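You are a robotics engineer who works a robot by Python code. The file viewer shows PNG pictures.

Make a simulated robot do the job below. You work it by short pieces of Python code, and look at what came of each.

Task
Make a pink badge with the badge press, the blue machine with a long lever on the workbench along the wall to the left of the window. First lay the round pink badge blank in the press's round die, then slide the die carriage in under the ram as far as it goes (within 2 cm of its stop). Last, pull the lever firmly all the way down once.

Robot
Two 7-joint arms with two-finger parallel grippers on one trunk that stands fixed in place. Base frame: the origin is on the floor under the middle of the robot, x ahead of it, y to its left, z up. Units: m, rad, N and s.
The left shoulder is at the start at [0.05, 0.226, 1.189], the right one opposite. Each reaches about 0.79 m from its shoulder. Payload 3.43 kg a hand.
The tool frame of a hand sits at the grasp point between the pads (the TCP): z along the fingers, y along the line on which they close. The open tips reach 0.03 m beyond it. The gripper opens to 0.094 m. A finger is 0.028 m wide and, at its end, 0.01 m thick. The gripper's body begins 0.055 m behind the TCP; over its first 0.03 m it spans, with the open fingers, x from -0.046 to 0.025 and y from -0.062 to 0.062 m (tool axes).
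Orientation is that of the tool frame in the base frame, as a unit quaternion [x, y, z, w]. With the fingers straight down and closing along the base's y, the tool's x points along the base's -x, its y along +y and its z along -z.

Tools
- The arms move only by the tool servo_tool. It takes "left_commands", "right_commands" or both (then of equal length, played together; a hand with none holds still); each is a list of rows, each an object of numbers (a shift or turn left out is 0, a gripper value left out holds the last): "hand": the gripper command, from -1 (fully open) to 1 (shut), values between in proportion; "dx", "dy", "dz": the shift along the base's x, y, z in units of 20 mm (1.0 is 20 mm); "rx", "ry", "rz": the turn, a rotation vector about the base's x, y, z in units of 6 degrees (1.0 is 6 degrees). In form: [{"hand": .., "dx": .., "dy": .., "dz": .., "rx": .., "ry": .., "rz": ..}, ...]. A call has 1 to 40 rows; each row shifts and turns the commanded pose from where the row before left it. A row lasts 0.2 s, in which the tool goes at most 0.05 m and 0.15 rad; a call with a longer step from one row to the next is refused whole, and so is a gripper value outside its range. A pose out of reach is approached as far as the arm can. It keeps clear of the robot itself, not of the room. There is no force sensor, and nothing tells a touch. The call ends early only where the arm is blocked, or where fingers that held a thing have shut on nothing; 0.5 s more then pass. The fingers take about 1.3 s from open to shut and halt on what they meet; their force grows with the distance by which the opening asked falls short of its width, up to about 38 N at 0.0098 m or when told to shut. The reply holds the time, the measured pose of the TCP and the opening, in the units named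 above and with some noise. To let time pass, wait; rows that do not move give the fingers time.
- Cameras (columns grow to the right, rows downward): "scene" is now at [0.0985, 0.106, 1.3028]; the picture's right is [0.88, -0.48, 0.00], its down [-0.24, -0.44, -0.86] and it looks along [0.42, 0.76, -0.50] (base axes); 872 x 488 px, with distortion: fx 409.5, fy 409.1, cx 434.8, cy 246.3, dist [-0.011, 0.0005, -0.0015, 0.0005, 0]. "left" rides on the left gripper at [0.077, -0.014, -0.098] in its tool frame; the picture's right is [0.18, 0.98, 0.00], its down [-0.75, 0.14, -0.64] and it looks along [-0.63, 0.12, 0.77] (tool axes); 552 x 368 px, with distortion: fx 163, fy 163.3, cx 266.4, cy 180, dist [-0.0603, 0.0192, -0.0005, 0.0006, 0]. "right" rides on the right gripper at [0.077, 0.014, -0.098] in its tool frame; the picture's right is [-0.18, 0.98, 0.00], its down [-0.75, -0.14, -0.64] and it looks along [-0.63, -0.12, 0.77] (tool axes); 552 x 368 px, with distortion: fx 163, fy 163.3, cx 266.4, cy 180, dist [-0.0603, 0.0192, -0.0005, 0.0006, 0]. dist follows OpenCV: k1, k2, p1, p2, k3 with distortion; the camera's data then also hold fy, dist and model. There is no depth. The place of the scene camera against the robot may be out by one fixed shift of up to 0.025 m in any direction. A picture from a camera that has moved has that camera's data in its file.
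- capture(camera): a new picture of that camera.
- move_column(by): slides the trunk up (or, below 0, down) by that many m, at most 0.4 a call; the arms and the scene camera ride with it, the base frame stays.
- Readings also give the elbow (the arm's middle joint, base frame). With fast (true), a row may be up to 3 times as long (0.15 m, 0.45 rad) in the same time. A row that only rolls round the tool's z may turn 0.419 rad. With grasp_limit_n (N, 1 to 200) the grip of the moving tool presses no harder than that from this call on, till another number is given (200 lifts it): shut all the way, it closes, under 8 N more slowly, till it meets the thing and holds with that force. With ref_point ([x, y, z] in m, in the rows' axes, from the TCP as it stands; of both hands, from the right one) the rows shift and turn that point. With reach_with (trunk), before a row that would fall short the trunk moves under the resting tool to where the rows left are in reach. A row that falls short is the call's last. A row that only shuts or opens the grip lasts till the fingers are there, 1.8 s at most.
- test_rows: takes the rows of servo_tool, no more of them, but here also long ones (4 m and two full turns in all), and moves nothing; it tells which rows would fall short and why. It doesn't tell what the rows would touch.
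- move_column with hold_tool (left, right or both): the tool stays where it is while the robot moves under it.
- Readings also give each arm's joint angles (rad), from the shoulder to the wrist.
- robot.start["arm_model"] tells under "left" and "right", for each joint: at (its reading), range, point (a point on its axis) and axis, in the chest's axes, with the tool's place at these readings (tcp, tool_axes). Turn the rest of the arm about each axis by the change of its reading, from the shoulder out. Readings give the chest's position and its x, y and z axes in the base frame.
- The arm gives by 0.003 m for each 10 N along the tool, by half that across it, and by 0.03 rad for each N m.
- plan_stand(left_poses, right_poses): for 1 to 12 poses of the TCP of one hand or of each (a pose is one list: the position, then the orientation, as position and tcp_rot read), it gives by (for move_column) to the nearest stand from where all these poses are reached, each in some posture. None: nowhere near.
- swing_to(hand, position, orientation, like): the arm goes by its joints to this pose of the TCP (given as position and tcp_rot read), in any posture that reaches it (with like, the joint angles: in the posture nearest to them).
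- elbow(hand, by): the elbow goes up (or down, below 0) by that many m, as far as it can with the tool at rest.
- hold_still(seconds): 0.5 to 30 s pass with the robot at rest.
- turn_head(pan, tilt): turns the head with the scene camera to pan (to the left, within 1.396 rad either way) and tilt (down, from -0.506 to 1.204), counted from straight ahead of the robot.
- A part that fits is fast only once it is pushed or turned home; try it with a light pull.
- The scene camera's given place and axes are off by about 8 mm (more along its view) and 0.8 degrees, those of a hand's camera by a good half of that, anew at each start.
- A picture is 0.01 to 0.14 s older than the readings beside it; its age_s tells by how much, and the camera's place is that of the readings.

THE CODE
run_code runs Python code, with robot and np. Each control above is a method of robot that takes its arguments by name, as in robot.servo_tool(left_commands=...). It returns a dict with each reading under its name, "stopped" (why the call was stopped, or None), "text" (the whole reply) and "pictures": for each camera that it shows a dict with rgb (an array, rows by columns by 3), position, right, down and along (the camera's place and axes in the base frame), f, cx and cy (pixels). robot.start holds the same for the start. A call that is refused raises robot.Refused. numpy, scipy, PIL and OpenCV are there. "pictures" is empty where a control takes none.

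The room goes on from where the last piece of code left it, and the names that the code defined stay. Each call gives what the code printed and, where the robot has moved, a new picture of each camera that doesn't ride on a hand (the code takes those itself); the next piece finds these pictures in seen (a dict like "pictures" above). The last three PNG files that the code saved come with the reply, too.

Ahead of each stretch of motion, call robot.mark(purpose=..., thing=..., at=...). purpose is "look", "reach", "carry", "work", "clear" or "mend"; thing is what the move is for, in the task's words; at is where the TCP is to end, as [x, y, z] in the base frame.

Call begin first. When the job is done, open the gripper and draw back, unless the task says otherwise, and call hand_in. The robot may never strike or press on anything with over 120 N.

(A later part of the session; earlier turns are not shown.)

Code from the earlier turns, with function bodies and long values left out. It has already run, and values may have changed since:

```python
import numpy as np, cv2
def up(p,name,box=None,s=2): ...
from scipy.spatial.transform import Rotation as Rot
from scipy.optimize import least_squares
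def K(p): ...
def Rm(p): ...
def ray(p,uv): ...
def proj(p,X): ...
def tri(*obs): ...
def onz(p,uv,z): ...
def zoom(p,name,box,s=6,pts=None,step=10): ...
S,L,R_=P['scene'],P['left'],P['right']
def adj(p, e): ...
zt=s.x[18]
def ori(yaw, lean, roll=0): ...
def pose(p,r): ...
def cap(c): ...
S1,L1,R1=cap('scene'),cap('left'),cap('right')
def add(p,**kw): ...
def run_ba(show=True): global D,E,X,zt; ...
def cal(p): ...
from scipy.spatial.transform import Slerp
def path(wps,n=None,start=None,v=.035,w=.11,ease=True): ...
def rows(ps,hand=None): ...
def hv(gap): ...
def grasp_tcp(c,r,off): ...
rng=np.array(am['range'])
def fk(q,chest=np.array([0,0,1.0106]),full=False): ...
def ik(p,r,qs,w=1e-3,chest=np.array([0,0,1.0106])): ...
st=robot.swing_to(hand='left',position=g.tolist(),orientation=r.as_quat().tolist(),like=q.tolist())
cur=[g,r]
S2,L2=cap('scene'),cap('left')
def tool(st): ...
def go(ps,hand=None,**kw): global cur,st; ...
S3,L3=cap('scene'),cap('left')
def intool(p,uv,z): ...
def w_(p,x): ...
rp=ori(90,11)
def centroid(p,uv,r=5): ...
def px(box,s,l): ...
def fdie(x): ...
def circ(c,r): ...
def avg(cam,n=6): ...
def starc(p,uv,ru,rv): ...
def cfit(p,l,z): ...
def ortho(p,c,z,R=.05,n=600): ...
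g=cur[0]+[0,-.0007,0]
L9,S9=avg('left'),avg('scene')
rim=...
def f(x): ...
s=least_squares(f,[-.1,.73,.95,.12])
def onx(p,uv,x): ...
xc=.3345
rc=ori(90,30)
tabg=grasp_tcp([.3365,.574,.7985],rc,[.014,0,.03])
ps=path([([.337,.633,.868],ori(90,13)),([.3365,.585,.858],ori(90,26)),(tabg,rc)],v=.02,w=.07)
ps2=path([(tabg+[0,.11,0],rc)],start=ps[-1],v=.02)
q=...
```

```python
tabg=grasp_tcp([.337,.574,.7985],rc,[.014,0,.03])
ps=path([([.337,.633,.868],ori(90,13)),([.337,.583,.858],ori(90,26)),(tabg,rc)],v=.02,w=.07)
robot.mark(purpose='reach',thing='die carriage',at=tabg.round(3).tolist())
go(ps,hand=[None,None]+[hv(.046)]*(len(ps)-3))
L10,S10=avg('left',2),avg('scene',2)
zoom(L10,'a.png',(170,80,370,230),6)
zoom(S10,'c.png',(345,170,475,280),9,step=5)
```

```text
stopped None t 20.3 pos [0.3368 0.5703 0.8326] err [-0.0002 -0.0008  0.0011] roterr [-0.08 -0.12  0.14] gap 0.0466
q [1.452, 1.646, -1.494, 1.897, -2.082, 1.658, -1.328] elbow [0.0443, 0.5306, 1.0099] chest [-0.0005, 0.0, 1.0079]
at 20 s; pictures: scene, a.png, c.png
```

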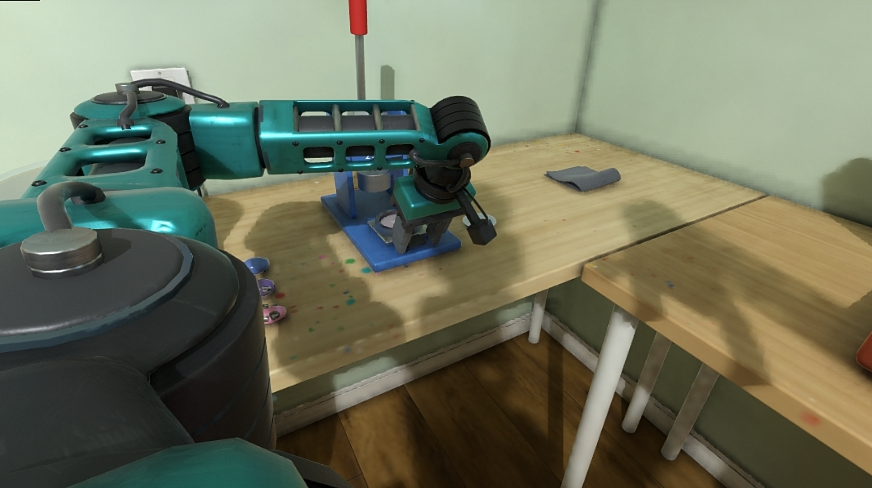

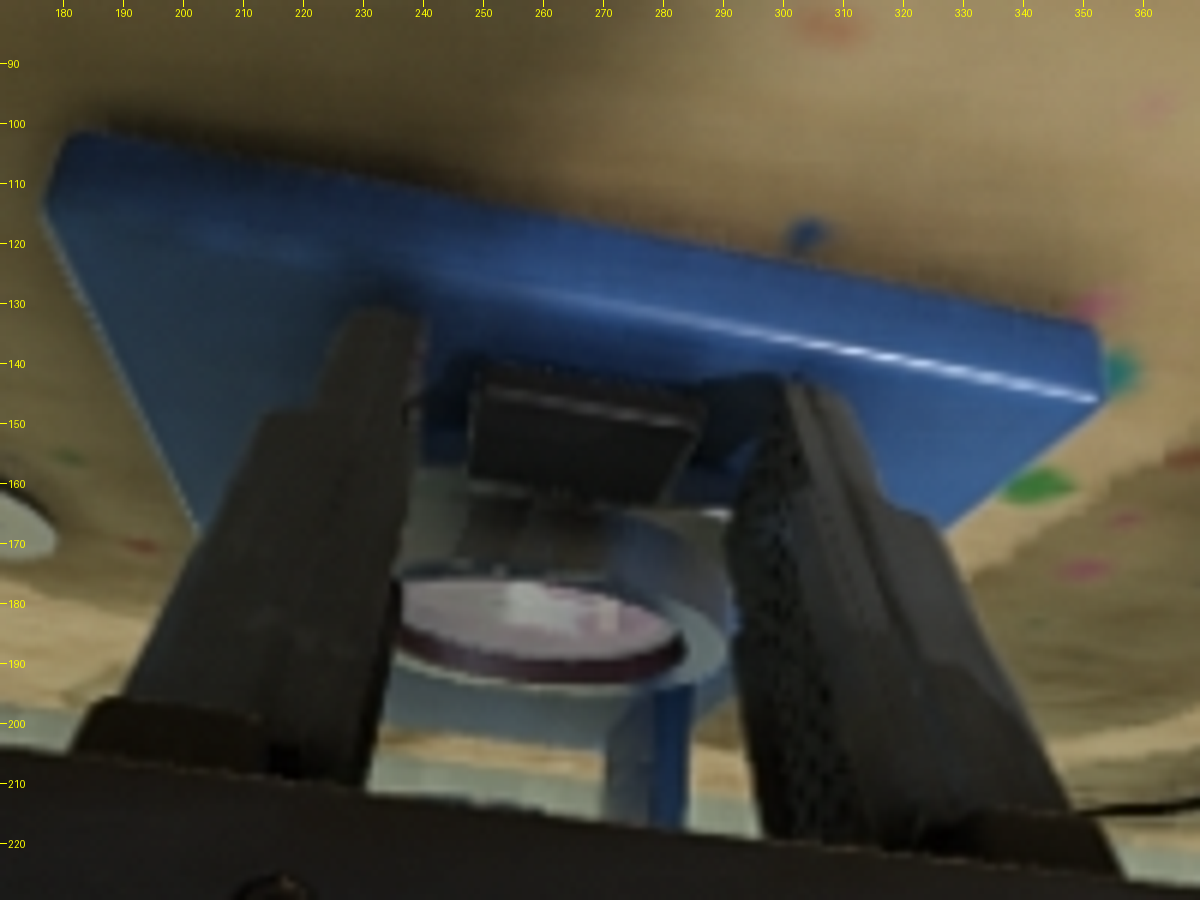

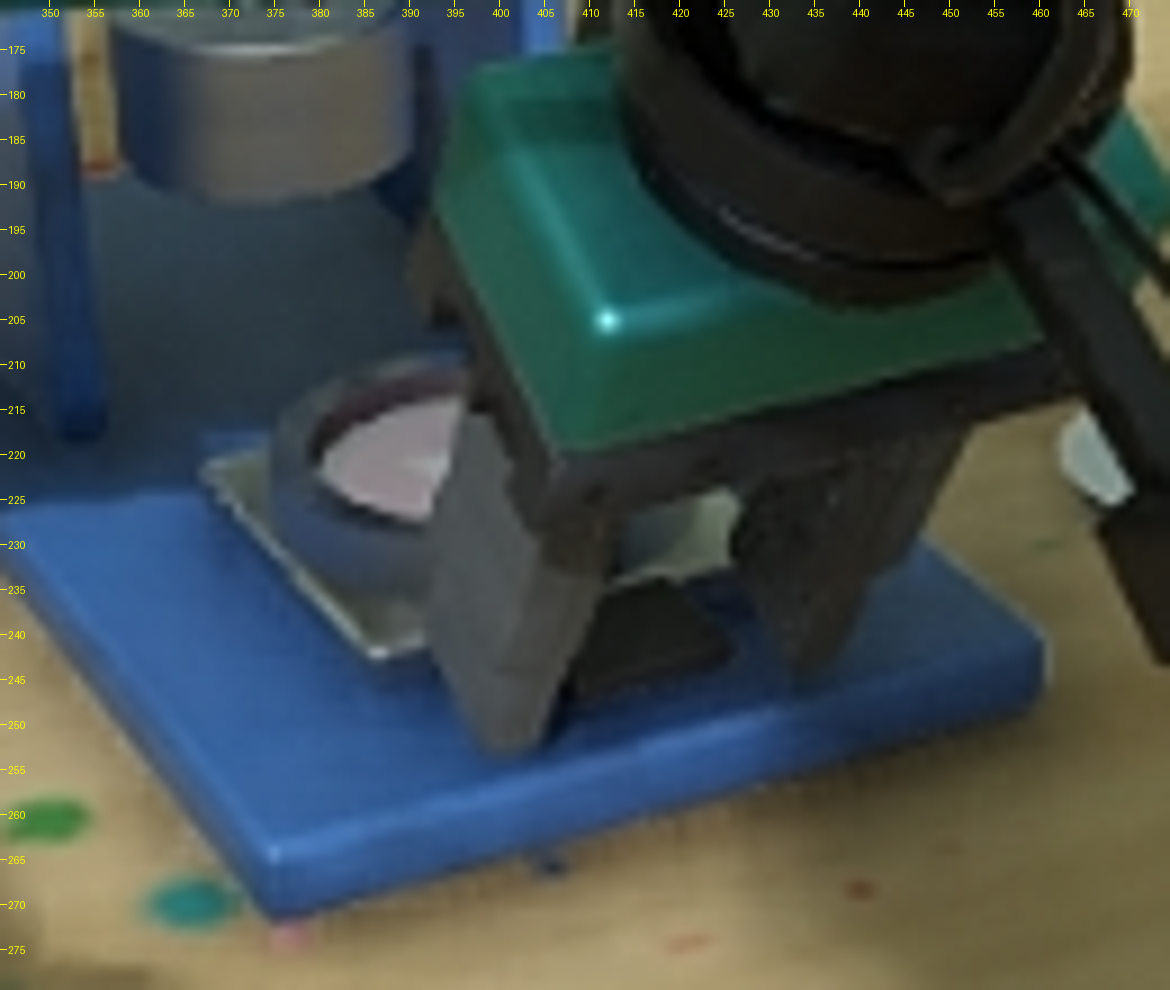

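```python
go([tuple(cur),tuple(cur)],hand=1,grasp_limit_n=12)
L11=avg('left',2)
if .022<st['left_finger_gap']<.036:
    g=cur[0]+[-.0007,.103,0]
    robot.mark(purpose='work',thing='die carriage',at=g.round(3).tolist())
    u=np.cumsum([0,4,9,13,15,15,15,13,9,6,4])/103
    go([(cur[0]+(g-cur[0])*a,rc) for a in u])
L12,S12=avg('left',2),avg('scene',2)
zoom(L11,'a.png',(200,110,340,230),7)
zoom(L12,'b.png',(200,110,340,230),7)
zoom(S12,'c.png',(315,140,475,280),7)
```

```text
stopped None t 21.6 pos [0.3372 0.5704 0.8325] err [ 0.0002 -0.0007  0.001 ] roterr [-0.1  -0.1   0.06] gap 0.0317
q [1.45, 1.646, -1.494, 1.897, -2.082, 1.656, -1.328] elbow [0.0443, 0.5306, 1.0099] chest [-0.0005, 0.0, 1.0079]
stopped None t 24.0 pos [0.3362 0.67   0.8322] err [-0.0001 -0.0041  0.0007] roterr [-0.36 -0.    0.  ] gap 0.0318
q [1.41, 1.649, -1.457, 1.553, -2.072, 1.48, -1.632] elbow [0.0487, 0.5291, 1.0088] chest [-0.0005, -0.0004, 1.0079]
at 24 s; pictures: scene, a.png, b.png, c.png
```

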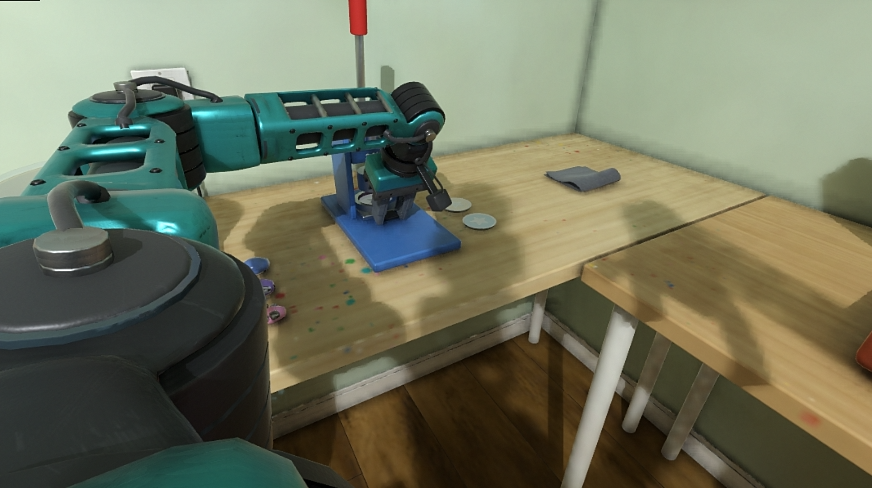

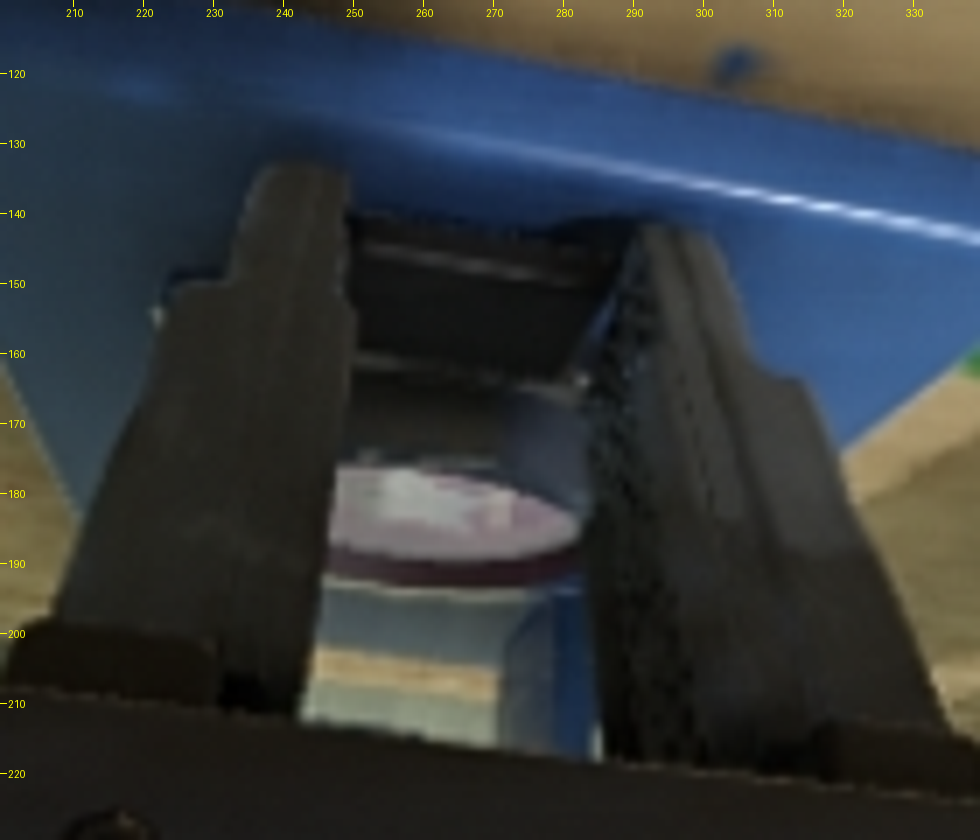

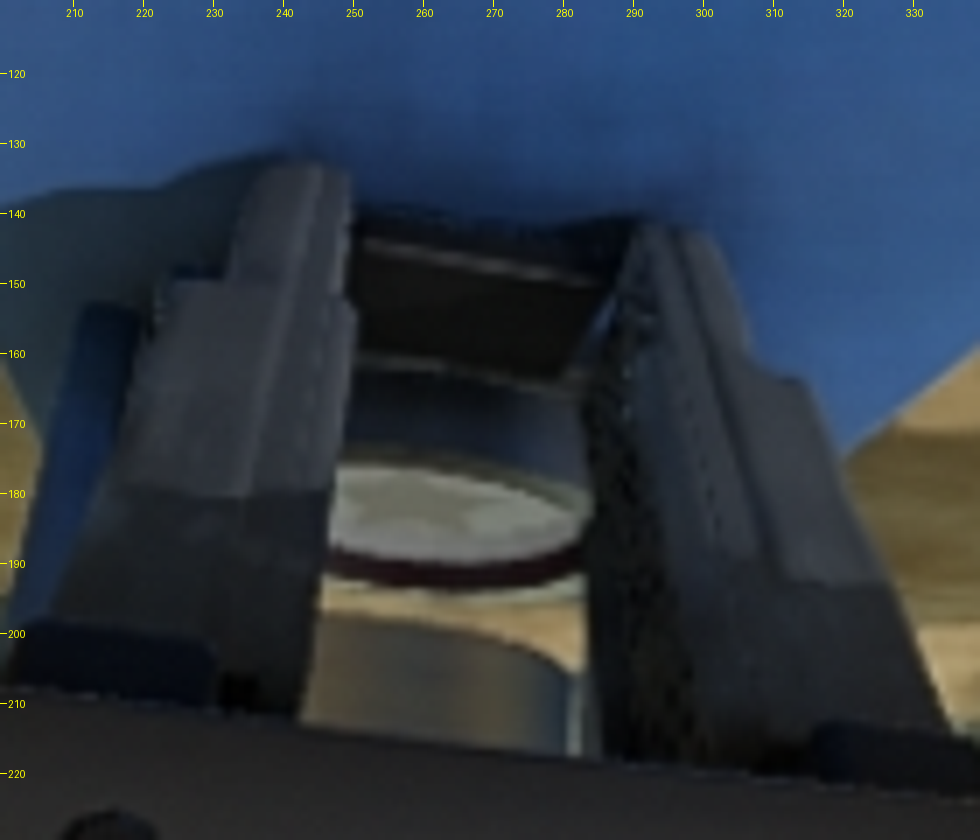

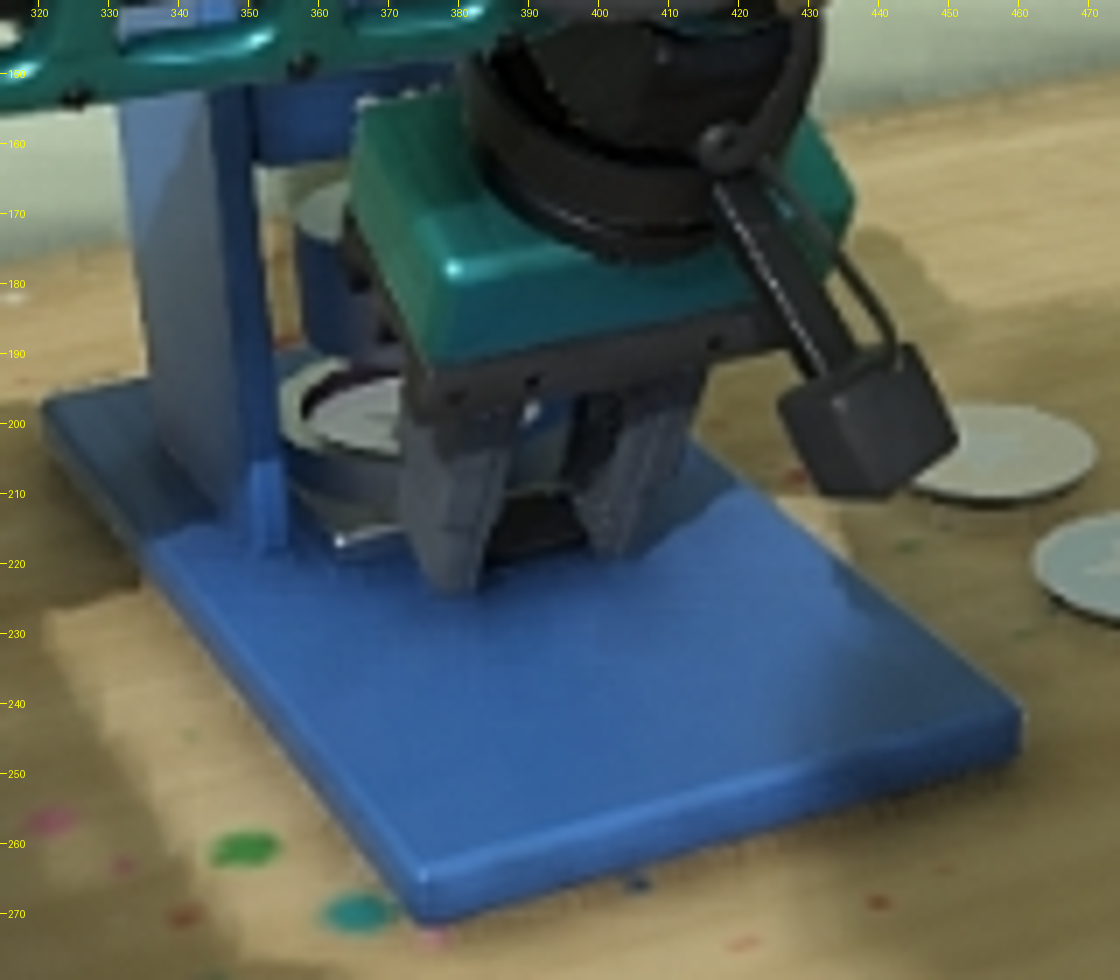

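```python
H=np.array([.336,.7755,.9535]); a0=6.0; rl=.172
def lever(a,base,rad=rl,dx=0.0):
    Rx=Rot.from_euler('x',a,degrees=True)
    return (H+[dx,0,0]+Rx.apply([0,0,rad]),Rx*base)
for nm,base in (('camdown',ori(0,90)),('camup',ori(0,90,180)),('camdown70',ori(0,70))):
    pg,rg_=lever(a0,base); pre=pg-rg_.apply([0,0,.075])
    print(nm,np.degrees((rg_*rc.inv()).magnitude()))
    mid=Slerp([0,1],Rot.concatenate([rc,rg_]))
    ps=path([([.335,.635,.875],mid(.03)),([.30,.62,1.0],mid(.5)),([.26,.69,1.11],mid(.92)),(pre,rg_),(pg,rg_)])
    arc=[lever(a,base) for a in np.linspace(a0,111,15)]
    print(len(ps),robot.test_rows(left_commands=(rows(ps)+rows(arc))[:40])['text'])
    q=np.array(st['left_joint angles'])
    for i,(p_,r_) in enumerate(ps+arc[1:]):
        q,e=ik(p_,r_,q); J=fk(q,full=True)[2]
        if i%2==0: print(p_.round(3),q.round(2),J[3].round(2),J[5].round(2),round(e,3))
```

```text
camdown 107.25540577729012
24 left hand would fall short: row 15, 16, 17, 18, 19, 20, 30, 31, 32, 33, 34, 35, 36, 37 (row 15: joint 7 at its end (1 is at the shoulder); short by 0.009 m and 0.052 rad; another posture of the arm reaches the last pose; with reach_with the robot looks for a place from which the rows are in reach)
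[0.336 0.674 0.831] [ 1.4   1.65 -1.46  1.55 -2.08  1.47 -1.63] [0.05 0.53 1.01] [0.34 0.58 1.  ] 0.0
[0.336 0.646 0.859] [ 1.43  1.68 -1.41  1.69 -2.09  1.57 -1.59] [0.04 0.53 1.02] [0.33 0.55 1.02] 0.0
[0.332 0.63  0.9  ] [ 1.47  1.77 -1.34  1.85 -2.14  1.56 -1.66] [0.01 0.53 1.02] [0.3  0.52 1.05] 0.0
[0.325 0.625 0.933] [ 1.49  1.89 -1.31  1.99 -2.17  1.44 -1.77] [-0.03  0.52  1.02] [0.26 0.51 1.07] 0.0
[0.314 0.621 0.961] [ 1.52  2.03 -1.3   2.09 -2.18  1.25 -1.91] [-0.07  0.51  1.02] [0.22 0.51 1.08] 0.0
[0.304 0.62  0.989] [ 1.54  2.16 -1.28  2.13 -2.14  1.03 -2.08] [-0.1   0.49  1.02] [0.18 0.51 1.09] 0.0
[0.292 0.623 1.021] [ 1.56  2.27 -1.26  2.12 -1.99  0.79 -2.36] [-0.13  0.47  1.02] [0.15 0.53 1.1 ] 0.0
[0.278 0.637 1.056] [ 1.67  2.32 -1.26  2.01 -1.65  0.67 -2.85] [-0.14  0.46  1.  ] [0.11 0.56 1.11] 0.0
[0.265 0.661 1.087] [ 1.68  2.32 -1.23  1.95 -1.57  0.58 -2.98] [-0.14  0.46  1.  ] [0.1  0.58 1.12] 0.034
[0.26  0.693 1.111] [ 1.46  2.34 -1.22  1.9  -1.57  0.24 -2.98] [-0.15  0.46  1.04] [0.11 0.59 1.11] 0.076
[0.262 0.758 1.125] [ 0.56  2.2  -1.26  1.   -2.33 -1.17 -1.83] [-0.03  0.48  1.15] [0.07 0.76 1.12] 0.0
[0.319 0.758 1.125] [ 0.43  2.12 -1.07  0.95 -2.34 -1.07 -1.81] [-0.    0.49  1.15] [0.13 0.76 1.12] 0.0
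[0.336 0.735 1.121] [ 0.47  2.16 -1.05  1.1  -2.34 -0.96 -1.99] [-0.01  0.49  1.15] [0.15 0.74 1.12] 0.0
[0.336 0.693 1.105] [ 0.66  2.23 -1.12  1.38 -2.38 -0.8  -2.34] [-0.05  0.48  1.15] [0.15 0.69 1.1 ] 0.0
[0.336 0.657 1.078] [ 0.89  2.24 -1.2   1.59 -2.47 -0.64 -2.66] [-0.08  0.47  1.13] [0.15 0.66 1.08] 0.0
[0.336 0.629 1.043] [ 1.15  2.23 -1.35  1.74 -2.61 -0.5  -2.92] [-0.1   0.48  1.08] [0.15 0.63 1.04] 0.0
[0.336 0.611 1.002] [ 1.3   2.23 -1.46  1.82 -2.84 -0.42 -2.98] [-0.11  0.48  1.06] [0.15 0.61 1.02] 0.021
[0.336 0.604 0.958] [ 1.07  2.24 -1.36  1.84 -2.84 -0.38 -2.98] [-0.1   0.48  1.1 ] [0.16 0.6  1.03] 0.076
[0.336 0.608 0.913] [ 0.8   2.25 -1.22  1.87 -2.84 -0.25 -2.98] [-0.07  0.47  1.14] [0.18 0.59 1.03] 0.129
camup 134.69787351021313
28 every row is in reach
[0.336 0.674 0.831] [ 1.4   1.65 -1.46  1.55 -2.08  1.47 -1.63] [0.05 0.53 1.01] [0.34 0.58 1.  ] 0.0
[0.336 0.646 0.859] [ 1.44  1.67 -1.4   1.65 -2.05  1.58 -1.58] [0.04 0.53 1.02] [0.33 0.56 1.03] 0.0
[0.333 0.631 0.897] [ 1.48  1.71 -1.3   1.68 -1.93  1.63 -1.54] [0.03 0.53 1.02] [0.31 0.56 1.07] 0.0
[0.327 0.626 0.925] [ 1.53  1.77 -1.24  1.66 -1.78  1.61 -1.49] [0.01 0.53 1.02] [0.29 0.58 1.1 ] 0.0
[0.32  0.623 0.948] [ 1.59  1.83 -1.22  1.64 -1.64  1.58 -1.44] [-0.01  0.52  1.02] [0.26 0.59 1.12] 0.0
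[0.312 0.621 0.969] [ 1.65  1.89 -1.21  1.62 -1.5   1.53 -1.38] [-0.03  0.52  1.01] [0.22 0.61 1.14] 0.0
[0.303 0.62  0.99 ] [ 1.72  1.95 -1.21  1.61 -1.38  1.48 -1.32] [-0.04  0.52  1.  ] [0.19 0.62 1.14] 0.0
[0.295 0.621 1.015] [ 1.78  1.99 -1.21  1.59 -1.27  1.43 -1.24] [-0.06  0.51  0.99] [0.16 0.64 1.15] 0.0
[0.283 0.629 1.041] [ 1.83  2.04 -1.19  1.55 -1.16  1.38 -1.18] [-0.07  0.51  0.99] [0.13 0.65 1.15] 0.0
[0.272 0.644 1.068] [ 1.85  2.07 -1.18  1.5  -1.05  1.31 -1.12] [-0.08  0.5   0.98] [0.1  0.67 1.15] 0.0
[0.263 0.665 1.092] [ 1.9   2.08 -1.18  1.42 -0.97  1.24 -1.07] [-0.08  0.5   0.98] [0.08 0.68 1.14] 0.0
[0.26  0.693 1.111] [ 1.95  2.06 -1.21  1.34 -0.9   1.15 -1.02] [-0.07  0.5   0.97] [0.07 0.7  1.13] 0.0
[0.262 0.758 1.125] [ 1.98  1.91 -1.19  1.   -0.85  1.18 -1.09] [-0.03  0.52  0.98] [0.07 0.76 1.12] 0.0
[0.319 0.758 1.125] [ 1.95  1.81 -1.26  0.95 -0.81  1.07 -1.12] [-0.    0.53  1.  ] [0.13 0.76 1.12] 0.0
[0.336 0.735 1.121] [ 2.    1.85 -1.35  1.1  -0.82  0.97 -1.19] [-0.01  0.52  0.99] [0.15 0.74 1.12] 0.0
[0.336 0.693 1.105] [ 2.06  1.97 -1.45  1.38 -0.87  0.84 -1.34] [-0.04  0.51  0.96] [0.15 0.69 1.1 ] 0.0
[0.336 0.657 1.078] [ 2.13  2.08 -1.55  1.59 -0.94  0.75 -1.53] [-0.06  0.5   0.94] [0.15 0.66 1.08] 0.0
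[0.336 0.629 1.043] [ 2.21  2.19 -1.67  1.74 -1.01  0.68 -1.77] [-0.08  0.49  0.91] [0.15 0.63 1.04] 0.0
[0.336 0.611 1.002] [ 2.3   2.28 -1.8   1.83 -1.06  0.64 -2.07] [-0.08  0.47  0.88] [0.15 0.61 1.  ] 0.0
[0.336 0.604 0.958] [ 2.42  2.38 -1.92  1.84 -1.1   0.66 -2.42] [-0.08  0.45  0.85] [0.15 0.6  0.96] 0.0
[0.336 0.608 0.913] [ 2.54  2.46 -2.02  1.79 -1.12  0.72 -2.8 ] [-0.07  0.43  0.82] [0.15 0.61 0.91] 0.0
camdown70 98.78173604554415
23 left hand would fall short: row 14, 15, 16, 17, 18, 19, 28, 29, 30, 31, 32, 33, 34, 35, 36 (row 14: joint 7 at its end (1 is at the shoulder); short by 0.01 m and 0.052 rad; another posture of the arm reaches the last pose; with reach_with the robot looks for a place from which the rows are in reach)
[0.336 0.674 0.831] [ 1.4   1.65 -1.46  1.55 -2.08  1.47 -1.63] [0.05 0.53 1.01] [0.34 0.58 1.  ] 0.0
[0.336 0.646 0.859] [ 1.43  1.68 -1.41  1.68 -2.09  1.57 -1.6 ] [0.04 0.53 1.02] [0.33 0.55 1.02] 0.0
[0.332 0.63  0.901] [ 1.47  1.76 -1.33  1.83 -2.11  1.58 -1.7 ] [0.01 0.53 1.02] [0.31 0.53 1.06] 0.0
[0.323 0.624 0.936] [ 1.51  1.87 -1.28  1.95 -2.11  1.49 -1.87] [-0.02  0.52  1.02] [0.27 0.52 1.08] 0.0
[0.312 0.621 0.967] [ 1.52  2.   -1.23  2.02 -2.06  1.34 -2.07] [-0.06  0.51  1.02] [0.23 0.52 1.1 ] 0.0
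[0.3   0.62  0.999] [ 1.52  2.12 -1.17  2.05 -1.93  1.17 -2.32] [-0.09  0.49  1.03] [0.19 0.52 1.12] 0.0
[0.287 0.628 1.032] [ 1.58  2.19 -1.14  1.99 -1.74  1.05 -2.67] [-0.11  0.48  1.02] [0.15 0.55 1.14] 0.0
[0.271 0.649 1.065] [ 1.66  2.2  -1.11  1.88 -1.57  1.02 -2.98] [-0.11  0.48  1.01] [0.12 0.58 1.15] 0.013
[0.261 0.679 1.098] [ 1.58  2.2  -1.03  1.84 -1.57  0.93 -2.98] [-0.12  0.48  1.02] [0.12 0.58 1.17] 0.062
[0.262 0.736 1.14 ] [ 1.37  2.18 -0.93  1.7  -1.57  0.74 -2.98] [-0.11  0.48  1.05] [0.13 0.61 1.19] 0.108
[0.292 0.757 1.144] [ 1.17  2.17 -0.92  1.63 -1.57  0.52 -2.98] [-0.09  0.49  1.08] [0.16 0.62 1.17] 0.118
[0.336 0.758 1.125] [ 1.01  2.12 -0.9   1.58 -1.57  0.39 -2.98] [-0.07  0.49  1.1 ] [0.19 0.63 1.15] 0.109
[0.336 0.714 1.114] [ 0.11  2.46 -1.13  1.27 -2.16 -0.93 -2.06] [0.03 0.43 1.24] [0.16 0.69 1.17] 0.0
[0.336 0.674 1.093] [ 0.33  2.51 -1.09  1.6  -2.16 -0.61 -2.47] [-0.02  0.42  1.24] [0.16 0.64 1.15] 0.0
[0.336 0.642 1.062] [ 0.71  2.42 -1.09  1.85 -2.24 -0.23 -2.89] [-0.08  0.44  1.18] [0.16 0.59 1.1 ] 0.0
[0.336 0.618 1.023] [ 1.2   2.29 -1.31  2.02 -2.69  0.07 -2.98] [-0.12  0.47  1.08] [0.16 0.56 1.05] 0.0
[0.336 0.606 0.98 ] [ 1.18  2.28 -1.35  2.08 -2.84  0.16 -2.98] [-0.12  0.47  1.08] [0.16 0.54 1.03] 0.038
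[0.336 0.604 0.936] [ 0.94  2.27 -1.23  2.11 -2.84  0.27 -2.98] [-0.09  0.47  1.12] [0.18 0.53 1.03] 0.093
[0.336 0.615 0.892] [ 0.6   2.24 -1.05  2.11 -2.84  0.47 -2.98] [-0.04  0.47  1.16] [0.22 0.51 1.02] 0.143
at 24 s; pictures: scene
```

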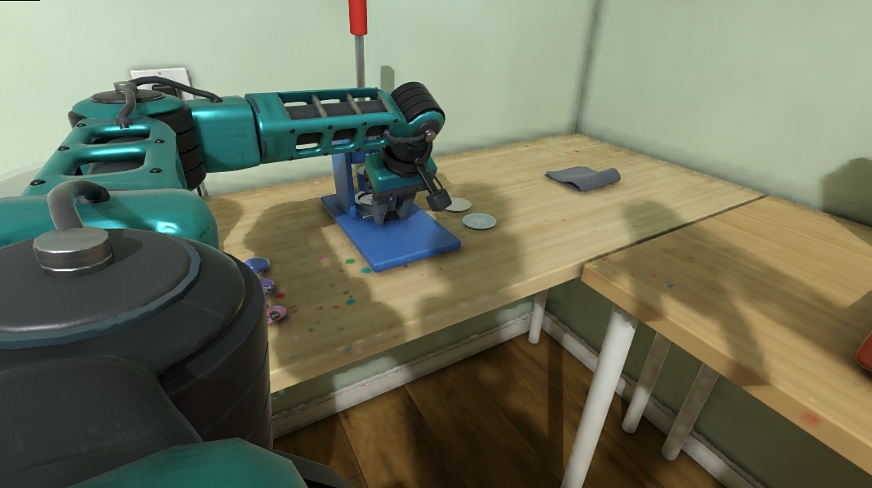

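```python
print('wall',onz(cal(S),(563,187),zt),onz(cal(S),(300,252),zt),'bench edge',onz(cal(S),(335,463),zt))
print('bracket',tri((cal(S),(389,87)),(cal(L),(463,238))))
for y in (.74,.78,.82,.86):
    r=[]
    for p,uv in((S,(300,21)),(L,(500,266)),(L,(500,283))):
        o,d=ray(cal(p),uv); r.append((o+d*(y-o[1])/d[1]).round(3))
    print(r)
base=ori(0,90,180)
pg,rl0=lever(a0,base); pre=pg-rl0.apply([0,0,.07])
mid=Slerp([0,1],Rot.concatenate([rc,rl0]))
for up_ in (.13,.18):
    ch=np.array([0,0,1.008+up_]); s0=(np.array([.336,.645,.86+up_]),rc)
    ps=path([([.285,.665,1.09],mid(.55)),(pre+[0,-.02,0],mid(.97)),(pg,rl0)],start=s0,w=.125)
    arc=[lever(a,base) for a in np.linspace(a0,111,15)]
    q=np.array(st['left_joint angles']); print(up_,len(ps))
    for i,(p_,r_) in enumerate(ps+arc[1:]):
        q,e=ik(p_,r_,q,chest=ch); J=fk(q,ch,full=True)[2]
        if i%2==0: print(p_.round(3),q.round(2),J[3].round(2),J[5].round(2),round(e,3))
```

```text
wall [1.0811 0.9921 0.7813] [0.2245 0.992  0.7813] bench edge [0.138  0.4345 0.7813]
bracket (array([0.5041, 1.0528, 1.128 ]), [[-0.2, 0.1], [-0.1, 0.1]])
[array([0.245, 0.74 , 1.279]), array([0.348, 0.74 , 1.3  ]), array([0.369, 0.74 , 1.32 ])]
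[array([0.254, 0.78 , 1.278]), array([0.366, 0.78 , 1.29 ]), array([0.39 , 0.78 , 1.312])]
[array([0.264, 0.82 , 1.277]), array([0.385, 0.82 , 1.28 ]), array([0.41 , 0.82 , 1.303])]
[array([0.273, 0.86 , 1.275]), array([0.403, 0.86 , 1.27 ]), array([0.43 , 0.86 , 1.295])]
0.13 24
[0.336 0.645 0.99 ] [ 1.44  1.66 -1.4   1.66 -2.08  1.61 -1.59] [0.04 0.53 1.14] [0.34 0.55 1.15] 0.0
[0.33  0.645 1.002] [ 1.47  1.71 -1.37  1.66 -1.99  1.58 -1.58] [0.03 0.53 1.14] [0.32 0.56 1.17] 0.0
[0.319 0.647 1.025] [ 1.53  1.79 -1.33  1.63 -1.82  1.54 -1.56] [0.   0.53 1.14] [0.29 0.59 1.2 ] 0.0
[0.308 0.65  1.045] [ 1.59  1.86 -1.31  1.59 -1.66  1.5  -1.54] [-0.02  0.52  1.14] [0.25 0.62 1.22] 0.0
[0.299 0.654 1.064] [ 1.66  1.92 -1.31  1.54 -1.5   1.45 -1.51] [-0.04  0.52  1.14] [0.21 0.64 1.23] 0.0
[0.291 0.66  1.079] [ 1.73  1.97 -1.33  1.49 -1.35  1.4  -1.48] [-0.05  0.51  1.13] [0.18 0.66 1.23] 0.0
[0.284 0.666 1.092] [ 1.81  2.03 -1.38  1.45 -1.21  1.33 -1.45] [-0.06  0.51  1.11] [0.15 0.68 1.22] 0.0
[0.278 0.679 1.104] [ 1.89  2.06 -1.43  1.39 -1.07  1.27 -1.42] [-0.07  0.5   1.1 ] [0.12 0.7  1.21] 0.0
[0.272 0.698 1.114] [ 1.98  2.09 -1.48  1.31 -0.94  1.21 -1.4 ] [-0.07  0.5   1.09] [0.1  0.72 1.19] 0.0
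[0.267 0.719 1.122] [ 2.07  2.1  -1.55  1.24 -0.81  1.14 -1.37] [-0.07  0.5   1.07] [0.08 0.73 1.16] 0.0
[0.267 0.739 1.125] [ 2.18  2.11 -1.64  1.19 -0.71  1.05 -1.35] [-0.06  0.5   1.06] [0.08 0.74 1.13] 0.0
[0.322 0.754 1.125] [ 2.25  1.97 -1.8   1.06 -0.59  0.95 -1.41] [-0.03  0.51  1.07] [0.13 0.76 1.13] 0.0
[0.336 0.735 1.121] [ 2.27  2.01 -1.84  1.18 -0.62  0.86 -1.5 ] [-0.03  0.51  1.06] [0.15 0.74 1.12] 0.0
[0.336 0.693 1.105] [ 2.31  2.14 -1.86  1.42 -0.73  0.76 -1.67] [-0.06  0.49  1.03] [0.15 0.69 1.1 ] 0.0
[0.336 0.657 1.078] [ 2.36  2.26 -1.93  1.6  -0.84  0.7  -1.88] [-0.07  0.47  1.01] [0.15 0.66 1.08] 0.0
[0.336 0.629 1.043] [ 2.44  2.38 -2.01  1.7  -0.93  0.67 -2.14] [-0.08  0.45  0.97] [0.15 0.63 1.04] 0.0
[0.336 0.611 1.002] [ 2.53  2.49 -2.09  1.73 -1.01  0.69 -2.46] [-0.07  0.42  0.94] [0.15 0.61 1.  ] 0.0
[0.336 0.604 0.958] [ 2.56  2.55 -2.18  1.68 -0.93  0.68 -2.89] [-0.07  0.41  0.93] [0.15 0.6  0.96] 0.0
[0.336 0.608 0.913] [ 2.59  2.55 -2.21  1.64 -1.12  0.69 -2.98] [-0.07  0.41  0.92] [0.15 0.6  0.95] 0.029
0.18 24
[0.336 0.645 1.04 ] [ 1.44  1.66 -1.4   1.66 -2.08  1.61 -1.59] [0.04 0.53 1.19] [0.34 0.55 1.2 ] 0.0
[0.33  0.645 1.045] [ 1.46  1.71 -1.38  1.66 -1.99  1.56 -1.57] [0.03 0.53 1.19] [0.32 0.56 1.22] 0.0
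[0.319 0.647 1.055] [ 1.5   1.8  -1.37  1.64 -1.82  1.47 -1.54] [0.   0.53 1.2 ] [0.29 0.59 1.23] 0.0
[0.308 0.65  1.064] [ 1.55  1.88 -1.39  1.61 -1.64  1.38 -1.53] [-0.02  0.52  1.19] [0.25 0.62 1.24] 0.0
[0.299 0.654 1.073] [ 1.62  1.96 -1.42  1.57 -1.47  1.3  -1.53] [-0.05  0.51  1.19] [0.21 0.64 1.24] 0.0
[0.291 0.66  1.082] [ 1.69  2.02 -1.47  1.52 -1.3   1.24 -1.53] [-0.06  0.51  1.18] [0.18 0.66 1.24] 0.0
[0.284 0.666 1.091] [ 1.78  2.08 -1.53  1.48 -1.14  1.18 -1.53] [-0.08  0.5   1.16] [0.15 0.68 1.22] 0.0
[0.278 0.679 1.102] [ 1.88  2.11 -1.59  1.41 -0.99  1.14 -1.53] [-0.08  0.5   1.15] [0.12 0.7  1.21] 0.0
[0.272 0.698 1.113] [ 1.99  2.13 -1.64  1.32 -0.86  1.12 -1.52] [-0.08  0.49  1.13] [0.1  0.72 1.19] 0.0
[0.267 0.719 1.121] [ 2.09  2.14 -1.71  1.23 -0.72  1.08 -1.51] [-0.08  0.49  1.11] [0.08 0.73 1.16] 0.0
[0.267 0.739 1.125] [ 2.2   2.15 -1.79  1.17 -0.59  1.02 -1.5 ] [-0.07  0.49  1.1 ] [0.08 0.74 1.13] 0.0
[0.322 0.754 1.125] [ 2.33  2.01 -1.97  1.03 -0.5   0.94 -1.55] [-0.03  0.51  1.1 ] [0.13 0.76 1.13] 0.0
[0.336 0.735 1.121] [ 2.35  2.05 -1.99  1.15 -0.52  0.86 -1.65] [-0.03  0.5   1.09] [0.15 0.74 1.12] 0.0
[0.336 0.693 1.105] [ 2.37  2.19 -2.    1.39 -0.66  0.76 -1.83] [-0.06  0.48  1.07] [0.15 0.69 1.1 ] 0.0
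[0.336 0.657 1.078] [ 2.42  2.32 -2.05  1.55 -0.77  0.7  -2.05] [-0.07  0.46  1.04] [0.15 0.66 1.08] 0.0
[0.336 0.629 1.043] [ 2.51  2.44 -2.12  1.63 -0.88  0.69 -2.31] [-0.07  0.43  1.  ] [0.15 0.63 1.04] 0.0
[0.336 0.611 1.002] [ 2.59  2.55 -2.18  1.64 -0.94  0.72 -2.64] [-0.07  0.41  0.98] [0.15 0.61 1.  ] 0.0
[0.336 0.604 0.958] [ 2.57  2.55 -2.26  1.58 -0.89  0.69 -2.98] [-0.07  0.41  0.98] [0.15 0.61 0.97] 0.012
[0.336 0.608 0.913] [ 2.59  2.55 -2.3   1.59 -1.15  0.64 -2.98] [-0.07  0.41  0.97] [0.16 0.6  0.97] 0.048
at 24 s; pictures: none, as the robot has not moved
```

```python
import time
def ikf(p,r,q,chest,ez=None,it=8):
    Rt=r.as_matrix(); q=q.copy()
    for _ in range(it):
        a,b,J,A=fk(q,chest,True)
        e=np.r_[p-a,cv2.Rodrigues(Rt@b.T)[0].ravel()]; Jm=np.vstack([np.cross(A,a-J).T,A.T])
        if ez is not None:
            je=np.r_[np.cross(A[:3],J[3]-J[:3])[:,2],0,0,0,0]; Jm=np.vstack([Jm,je]); e=np.r_[e,chest[2]+ez-J[3][2]]
        if np.abs(e).max()<2e-4: break
        dq=Jm.T@np.linalg.solve(Jm@Jm.T+1e-4*np.eye(len(e)),e); q+=dq*min(1,.3/np.abs(dq).max())
    return q,np.abs(e[:6]).max(),J
qn=np.array(st['left_joint angles']); t0=time.time(); res=[]
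for up_ in (0,.08,.16):
  ch=np.array([0,0,1.008+up_])
  for psi in (0,15,30):
    for lam in (30,45,60,75,90):
        b=ori(psi,lam,180); pg,r0=lever(a0,b); pre=pg-r0.apply([0,0,.06])
        mid=Slerp([0,1],Rot.concatenate([rc,r0])); s0=(np.array([.336,.645,.86+up_]),rc)
        ps=path([([.29,.665,1.08],mid(.6)),(pre,r0),(pg,r0)],start=s0,w=.25,v=.06,ease=False)+[lever(a,b) for a in np.linspace(a0,106,11)[1:]]
        o=[]
        for ez in (None,0.0):
            q=qn.copy(); Q=[];er=[];el=[]
            for p_,r_ in ps:
                q,e,J=ikf(p_,r_,q,ch,ez); Q.append(q);er.append(e);el.append(J[3])
            Q=np.array(Q); m=np.minimum(Q-rng[:,0],rng[:,1]-Q).min(0)
            o.append(f"m {m.min():.2f} j{m.argmin()+1} e {max(er):.3f} elb {np.array(el)[-1].round(2)}")
        print(up_,psi,lam,round(np.degrees((r0*rc.inv()).magnitude())),' | '.join(o))
print(time.time()-t0)
```

```text
0 0 30 102 m -0.77 j5 e 0.038 elb [0.02 0.53 1.04] | m -2.02 j1 e 0.089 elb [-0.    0.53  1.01]
0 0 45 109 m -2.03 j4 e 0.002 elb [0.03 0.51 1.1 ] | m -1.81 j1 e 0.128 elb [0.35 0.27 1.01]
0 0 60 117 m -0.78 j5 e 0.000 elb [-0.11  0.43  0.84] | m -1.78 j1 e 0.060 elb [0.34 0.31 1.01]
0 0 75 125 m 0.16 j6 e 0.000 elb [-0.12  0.46  0.93] | m -0.17 j1 e 0.002 elb [-0.11  0.49  1.01]
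0 0 90 135 m 0.10 j2 e 0.000 elb [-0.07  0.43  0.81] | m -1.20 j7 e 0.000 elb [-0.1   0.49  1.01]
0 15 30 114 m -2.03 j4 e 0.005 elb [0.31 0.35 1.11] | m -1.85 j1 e 0.133 elb [0.35 0.25 1.01]
0 15 45 120 m -1.26 j5 e 0.000 elb [-0.04  0.52  1.  ] | m -1.79 j1 e 0.073 elb [0.35 0.3  1.01]
0 15 60 126 m -1.16 j5 e 0.000 elb [-0.05  0.36  0.75] | m -1.57 j5 e 0.001 elb [-0.06  0.51  1.01]
0 15 75 133 m 0.09 j5 e 0.000 elb [-0.1   0.44  0.85] | m -2.00 j5 e 0.000 elb [-0.08  0.5   1.01]
0 15 90 141 m -0.10 j7 e 0.000 elb [0.   0.39 0.76] | m -1.47 j7 e 0.000 elb [-0.07  0.5   1.01]
0 30 30 127 m -1.01 j5 e 0.000 elb [0.04 0.53 1.01] | m -1.80 j1 e 0.130 elb [0.04 0.53 1.01]
0 30 45 131 m -1.33 j5 e 0.000 elb [0.01 0.53 1.01] | m -1.79 j1 e 0.066 elb [0.34 0.32 1.01]
0 30 60 136 m -2.26 j5 e 0.000 elb [-0.08  0.44  0.84] | m -1.63 j5 e 0.000 elb [-0.02  0.52  1.01]
0 30 75 142 m -0.83 j5 e 0.000 elb [-0.01  0.37  0.74] | m -1.94 j5 e 0.000 elb [-0.03  0.52  1.01]
0 30 90 148 m -0.15 j5 e 0.000 elb [-0.06  0.46  0.84] | m -2.24 j5 e 0.000 elb [-0.02  0.52  1.01]
0.08 0 30 102 m -0.86 j5 e 0.000 elb [0.06 0.53 1.08] | m -1.70 j1 e 0.083 elb [0.06 0.53 1.09]
0.08 0 45 109 m -1.18 j5 e 0.000 elb [-0.02  0.52  1.06] | m -1.80 j1 e 0.018 elb [0.33 0.33 1.09]
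0.08 0 60 117 m -0.77 j5 e 0.000 elb [-0.08  0.37  0.85] | m -1.43 j5 e 0.000 elb [-0.04  0.52  1.09]
0.08 0 75 125 m -0.16 j2 e 0.000 elb [-0.06  0.36  0.84] | m -2.08 j7 e 0.003 elb [-0.06  0.51  1.09]
0.08 0 90 135 m -0.11 j7 e 0.000 elb [-0.05  0.4   0.86] | m -1.56 j7 e 0.000 elb [-0.06  0.51  1.09]
0.08 15 30 114 m -0.94 j5 e 0.000 elb [0.07 0.53 1.07] | m -1.63 j1 e 0.059 elb [0.06 0.53 1.08]
0.08 15 45 120 m -1.30 j5 e 0.000 elb [0.01 0.53 1.06] | m -1.16 j5 e 0.001 elb [0.05 0.53 1.09]
0.08 15 60 126 m -1.14 j5 e 0.000 elb [-0.   0.3  0.8] | m -1.49 j5 e 0.000 elb [0.02 0.53 1.09]
0.08 15 75 133 m 0.04 j5 e 0.000 elb [-0.09  0.42  0.9 ] | m -1.86 j5 e 0.002 elb [-0.    0.53  1.09]
0.08 15 90 141 m -0.32 j7 e 0.000 elb [0.02 0.36 0.82] | m -1.67 j7 e 0.000 elb [-0.    0.53  1.09]
0.08 30 30 127 m -0.97 j5 e 0.000 elb [0.09 0.53 1.05] | m -1.60 j1 e 0.005 elb [0.15 0.51 1.09]
0.08 30 45 131 m -1.21 j5 e 0.000 elb [0.09 0.53 1.07] | m -1.24 j5 e 0.016 elb [0.06 0.53 1.07]
0.08 30 60 136 m -2.49 j5 e 0.000 elb [-0.06  0.43  0.89] | m -1.46 j5 e 0.011 elb [0.06 0.53 1.08]
0.08 30 75 142 m -0.81 j5 e 0.000 elb [0.01 0.35 0.81] | m -1.73 j5 e 0.009 elb [0.06 0.53 1.08]
0.08 30 90 148 m -0.18 j5 e 0.000 elb [-0.04  0.45  0.9 ] | m -2.01 j5 e 0.010 elb [0.06 0.53 1.08]
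0.16 0 30 102 m -0.77 j5 e 0.000 elb [0.11 0.52 1.12] | m -1.27 j1 e 0.032 elb [0.09 0.53 1.15]
0.16 0 45 109 m -1.39 j5 e 0.000 elb [-0.02  0.5   1.06] | m -1.08 j5 e 0.019 elb [0.06 0.53 1.15]
0.16 0 60 117 m -0.79 j5 e 0.000 elb [-0.05  0.32  0.9 ] | m -1.34 j5 e 0.007 elb [0.06 0.53 1.16]
0.16 0 75 125 m -0.37 j7 e 0.000 elb [-0.02  0.32  0.89] | m -2.03 j7 e 0.001 elb [0.05 0.53 1.17]
0.16 0 90 135 m -0.38 j7 e 0.000 elb [-0.03  0.37  0.91] | m -1.76 j7 e 0.000 elb [0.04 0.53 1.17]
0.16 15 30 114 m -0.78 j5 e 0.000 elb [0.13 0.51 1.11] | m -0.68 j5 e 0.093 elb [0.23 0.47 1.16]
0.16 15 45 120 m -1.53 j5 e 0.000 elb [0.   0.5  1.05] | m -1.08 j5 e 0.034 elb [0.09 0.53 1.14]
0.16 15 60 126 m -1.04 j5 e 0.000 elb [0.03 0.28 0.87] | m -1.40 j5 e 0.026 elb [0.06 0.53 1.14]
0.16 15 75 133 m -0.19 j3 e 0.000 elb [-0.06  0.44  0.99] | m -1.91 j7 e 0.023 elb [0.06 0.53 1.15]
0.16 15 90 141 m -0.57 j7 e 0.000 elb [0.04 0.36 0.89] | m -1.74 j7 e 0.019 elb [0.07 0.53 1.15]
0.16 30 30 127 m -0.77 j5 e 0.000 elb [0.15 0.5  1.09] | m -0.75 j5 e 0.084 elb [0.21 0.48 1.15]
0.16 30 45 131 m -1.02 j5 e 0.000 elb [0.19 0.49 1.1 ] | m -1.01 j5 e 0.108 elb [0.24 0.46 1.15]
0.16 30 60 136 m -1.75 j5 e 0.000 elb [0.12 0.27 0.87] | m -1.28 j5 e 0.132 elb [0.17 0.5  1.14]
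0.16 30 75 142 m -0.71 j5 e 0.000 elb [0.03 0.35 0.89] | m -1.63 j5 e 0.102 elb [0.14 0.51 1.15]
0.16 30 90 148 m -0.49 j3 e 0.000 elb [0.   0.47 0.99] | m -1.71 j7 e 0.165 elb [0.13 0.52 1.14]
1.405968189239502
at 24 s; pictures: none, as the robot has not moved
```

```python
def ikl(p,r,q,chest,it=25):
    Rt=r.as_matrix(); q=q.copy(); qs=q.copy()
    for _ in range(it):
        a,b,J,A=fk(q,chest,True)
        e=np.r_[p-a,.2*cv2.Rodrigues(Rt@b.T)[0].ravel()]; Jm=np.vstack([np.cross(A,a-J).T,.2*A.T])
        v=np.clip(q,rng[:,0]+.35,rng[:,1]-.35)-q; W=np.diag((v!=0)*.006)
        dq=np.linalg.lstsq(np.vstack([Jm,W,.003*np.eye(7)]),np.r_[e,W@v,.003*(qs-q)],rcond=None)[0]
        q+=dq*min(1,.2/max(1e-9,np.abs(dq).max()))
        if np.abs(dq).max()<1e-3: break
    return q,np.linalg.norm(e),J
def trial(b,up_,aend=100,verbose=False):
    ch=np.array([0,0,1.008+up_]); pg,r0=lever(a0,b); pre=pg-r0.apply([0,0,.06])
    mid=Slerp([0,1],Rot.concatenate([rc,r0])); s0=(np.array([.336,.645,.86+up_]),rc)
    p1=path([([(pre[0]+.336)/2,.65,1.08],mid(.6)),(pre,r0),(pg,r0)],start=s0,w=.125,v=.04,ease=False)
    A_=np.linspace(a0,aend,13); ps=p1+[lever(a,b) for a in A_[1:]]
    q=qn.copy();Q=[];er=[];el=[]
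    for p_,r_ in ps:
        q,e,J=ikl(p_,r_,q,ch);Q.append(q);er.append(e);el.append(J[3])
    Q=np.array(Q); m=np.minimum(Q-rng[:,0],rng[:,1]-Q).min(0); el=np.array(el)
    txt=f"m {m.min():.2f} j{m.argmin()+1} e {max(er):.3f} dq {np.abs(np.diff(Q[len(p1)-1:],axis=0)).max():.2f} qs {Q[len(p1)-1].round(1)} qe {Q[-1].round(1)} elb {el[-1].round(2)}"
    if up_==0: txt+=' || '+robot.test_rows(left_commands=rows([tuple(cur)]+p1[::2]+ps[len(p1)-1:]))['text'][:110]
    return txt
for up_ in (0,.1,.2):
    for nm,b in [('B90',ori(0,90,180)),('B75',ori(0,75,180)),('B60',ori(0,60,180)),('B45',ori(0,45,180)),('D20',ori(0,20,180)),('A15',ori(90,15)),('A25',ori(90,25)),('A40',ori(90,40))]:
        print(up_,nm,trial(b,up_))
```

```text
0 B90 m 0.16 j2 e 0.000 dq 0.22 qs [ 2.   1.8 -1.3  0.9 -0.8  1.  -1.1] qe [ 2.4  2.4 -2.   1.8 -1.   0.6 -2.8] elb [-0.09  0.44  0.84] || every row is in reach
0 B75 m 0.22 j6 e 0.000 dq 0.24 qs [ 1.6  1.7 -0.8  0.8 -1.2  1.3 -0.9] qe [ 2.   2.3 -2.   2.  -2.1 -0.1 -1.5] elb [-0.13  0.46  0.93] || every row is in reach
0 B60 m 0.00 j2 e 0.000 dq 0.33 qs [ 2.   1.4 -0.8  0.7 -1.8  1.6 -0.9] qe [ 2.5  2.6 -2.2  2.1 -2.7  0.4 -1.3] elb [-0.08  0.41  0.8 ] || every row is in reach
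0 B45 m -0.34 j5 e 0.002 dq 0.53 qs [ 2.5  1.2 -1.2  0.4 -2.   1.7 -1. ] qe [ 2.8  2.7 -2.3  2.2 -3.2  0.6 -1.1] elb [-0.03  0.36  0.75] || left hand would fall short: row 21, 22, 23 (row 21: joint 1, 5 at its end (1 is at the shoulder); short by 0.0
0 D20 m -0.60 j5 e 0.040 dq 0.49 qs [ 2.6  1.  -2.2  0.2 -1.5  1.7 -1. ] qe [ 1.1  1.7 -1.6  2.1 -3.5  1.7  0.4] elb [0.02 0.53 1.02] || left hand would fall short: row 8, 9, 10, 11, 20 (row 8: the arm is stretched; short by 0.023 m and 0.087 rad;
0 A15 m -0.59 j5 e 0.027 dq 0.39 qs [ 2.5  1.  -2.   0.3 -2.1  1.8 -2.5] qe [ 1.8  1.4 -2.4  1.9 -3.5  2.2 -1.1] elb [0.11 0.52 1.01] || left hand would fall short: row 6, 7, 8, 15 (row 6: the arm is stretched; short by 0.009 m and 0.0 rad; anothe
0 A25 m -0.69 j5 e 0.000 dq 0.48 qs [ 2.5  1.  -1.9  0.5 -2.2  1.7 -2.4] qe [ 1.8  1.4 -2.5  1.8 -3.5  2.2 -1.1] elb [0.13 0.52 1.01] || left hand would fall short: row 20 (row 20: joint 2, 6 at its end (1 is at the shoulder); short by 0.006 m and
0 A40 m -0.85 j5 e 0.000 dq 0.35 qs [ 2.4  1.3 -1.8  1.  -2.5  1.8 -2.3] qe [ 1.9  1.2 -2.9  1.6 -3.4  2.4 -0.8] elb [0.18 0.5  1.03] || left hand would fall short: row 18, 19, 20 (row 18: joint 2, 6 at its end (1 is at the shoulder); short by 0.0
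0.1 B90 m -0.04 j7 e 0.000 dq 0.22 qs [ 2.3  1.9 -1.8  1.  -0.6  1.  -1.3] qe [ 2.6  2.6 -2.2  1.7 -1.   0.8 -3. ] elb [-0.06  0.4   0.88]
0.1 B75 m -0.10 j2 e 0.001 dq 0.41 qs [ 2.   1.8 -1.5  1.  -0.9  1.  -1.1] qe [ 2.6  2.7 -2.2  1.8 -1.2  0.4 -2.9] elb [-0.08  0.38  0.88]
0.1 B60 m -0.16 j2 e 0.000 dq 0.28 qs [ 1.9  1.8 -1.3  1.  -1.2  1.2 -0.9] qe [ 2.6  2.7 -2.3  1.9 -2.6  0.1 -1.6] elb [-0.08  0.36  0.87]
0.1 B45 m -0.46 j2 e 0.000 dq 0.49 qs [ 1.7  1.6 -0.9  0.9 -1.6  1.5 -0.8] qe [ 2.9  3.  -2.3  2.  -3.   0.2 -1.6] elb [0.   0.28 0.81]
0.1 D20 m -0.65 j5 e 0.001 dq 0.52 qs [ 2.2  1.3 -1.3  0.4 -2.1  1.8 -0.9] qe [ 1.   1.5 -1.8  1.9 -3.5  1.8  0.6] elb [0.07 0.53 1.09]
0.1 A15 m -0.30 j5 e 0.000 dq 0.40 qs [ 2.2  1.3 -1.7  0.7 -2.2  1.8 -2.4] qe [ 1.6  1.1 -2.6  1.6 -3.   2.2 -0.6] elb [0.19 0.5  1.09]
0.1 A25 m -0.41 j5 e 0.000 dq 0.31 qs [ 2.1  1.4 -1.5  1.  -2.3  1.8 -2.2] qe [ 1.5  1.  -2.7  1.5 -3.   2.3 -0.5] elb [0.21 0.48 1.08]
0.1 A40 m -0.60 j5 e 0.000 dq 0.53 qs [ 1.8  1.5 -1.3  1.2 -2.5  1.7 -2.1] qe [ 1.4  0.9 -2.7  1.3 -2.9  2.4 -0.5] elb [0.23 0.46 1.05]
0.2 B90 m -0.35 j7 e 0.000 dq 0.22 qs [ 2.5  2.  -2.1  1.  -0.5  0.9 -1.6] qe [ 2.8  2.7 -2.2  1.4 -1.   0.9 -3.4] elb [-0.03  0.37  0.95]
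0.2 B75 m -0.35 j7 e 0.000 dq 0.31 qs [ 2.2  1.9 -1.9  1.  -0.7  0.9 -1.3] qe [ 2.8  2.9 -2.2  1.6 -1.1  0.6 -3.4] elb [-0.03  0.33  0.93]
0.2 B60 m -0.19 j2 e 0.000 dq 0.39 qs [ 1.9  1.9 -1.7  1.1 -1.   1.  -1.1] qe [ 2.6  2.7 -2.5  1.7 -2.5 -0.2 -1.7] elb [-0.07  0.36  0.96]
0.2 B45 m -0.52 j2 e 0.000 dq 0.47 qs [ 1.7  1.8 -1.5  1.  -1.2  1.2 -0.9] qe [ 2.9  3.  -2.4  1.7 -2.6 -0.1 -2. ] elb [-0.01  0.27  0.91]
0.2 D20 m -0.47 j5 e 0.000 dq 0.40 qs [ 1.7  1.5 -1.2  0.8 -1.7  1.6 -0.8] qe [ 1.3  1.2 -2.5  1.6 -3.2  1.9  1.1] elb [0.17 0.5  1.16]
0.2 A15 m -0.13 j5 e 0.000 dq 0.31 qs [ 1.7  1.4 -1.4  0.9 -2.1  1.7 -2.2] qe [ 1.2  0.9 -2.5  1.3 -2.8  2.1 -0.4] elb [0.23 0.45 1.12]
0.2 A25 m -0.22 j5 e 0.000 dq 0.38 qs [ 1.6  1.5 -1.3  1.1 -2.2  1.6 -2.1] qe [ 1.1  0.8 -2.5  1.1 -2.7  2.2 -0.4] elb [0.24 0.44 1.09]
0.2 A40 m -0.34 j5 e 0.000 dq 0.42 qs [ 1.5  1.6 -1.3  1.4 -2.4  1.5 -1.9] qe [ 0.9  0.7 -2.5  0.7 -2.7  2.2 -0.4] elb [0.23 0.41 1.04]
at 24 s; pictures: scene
```

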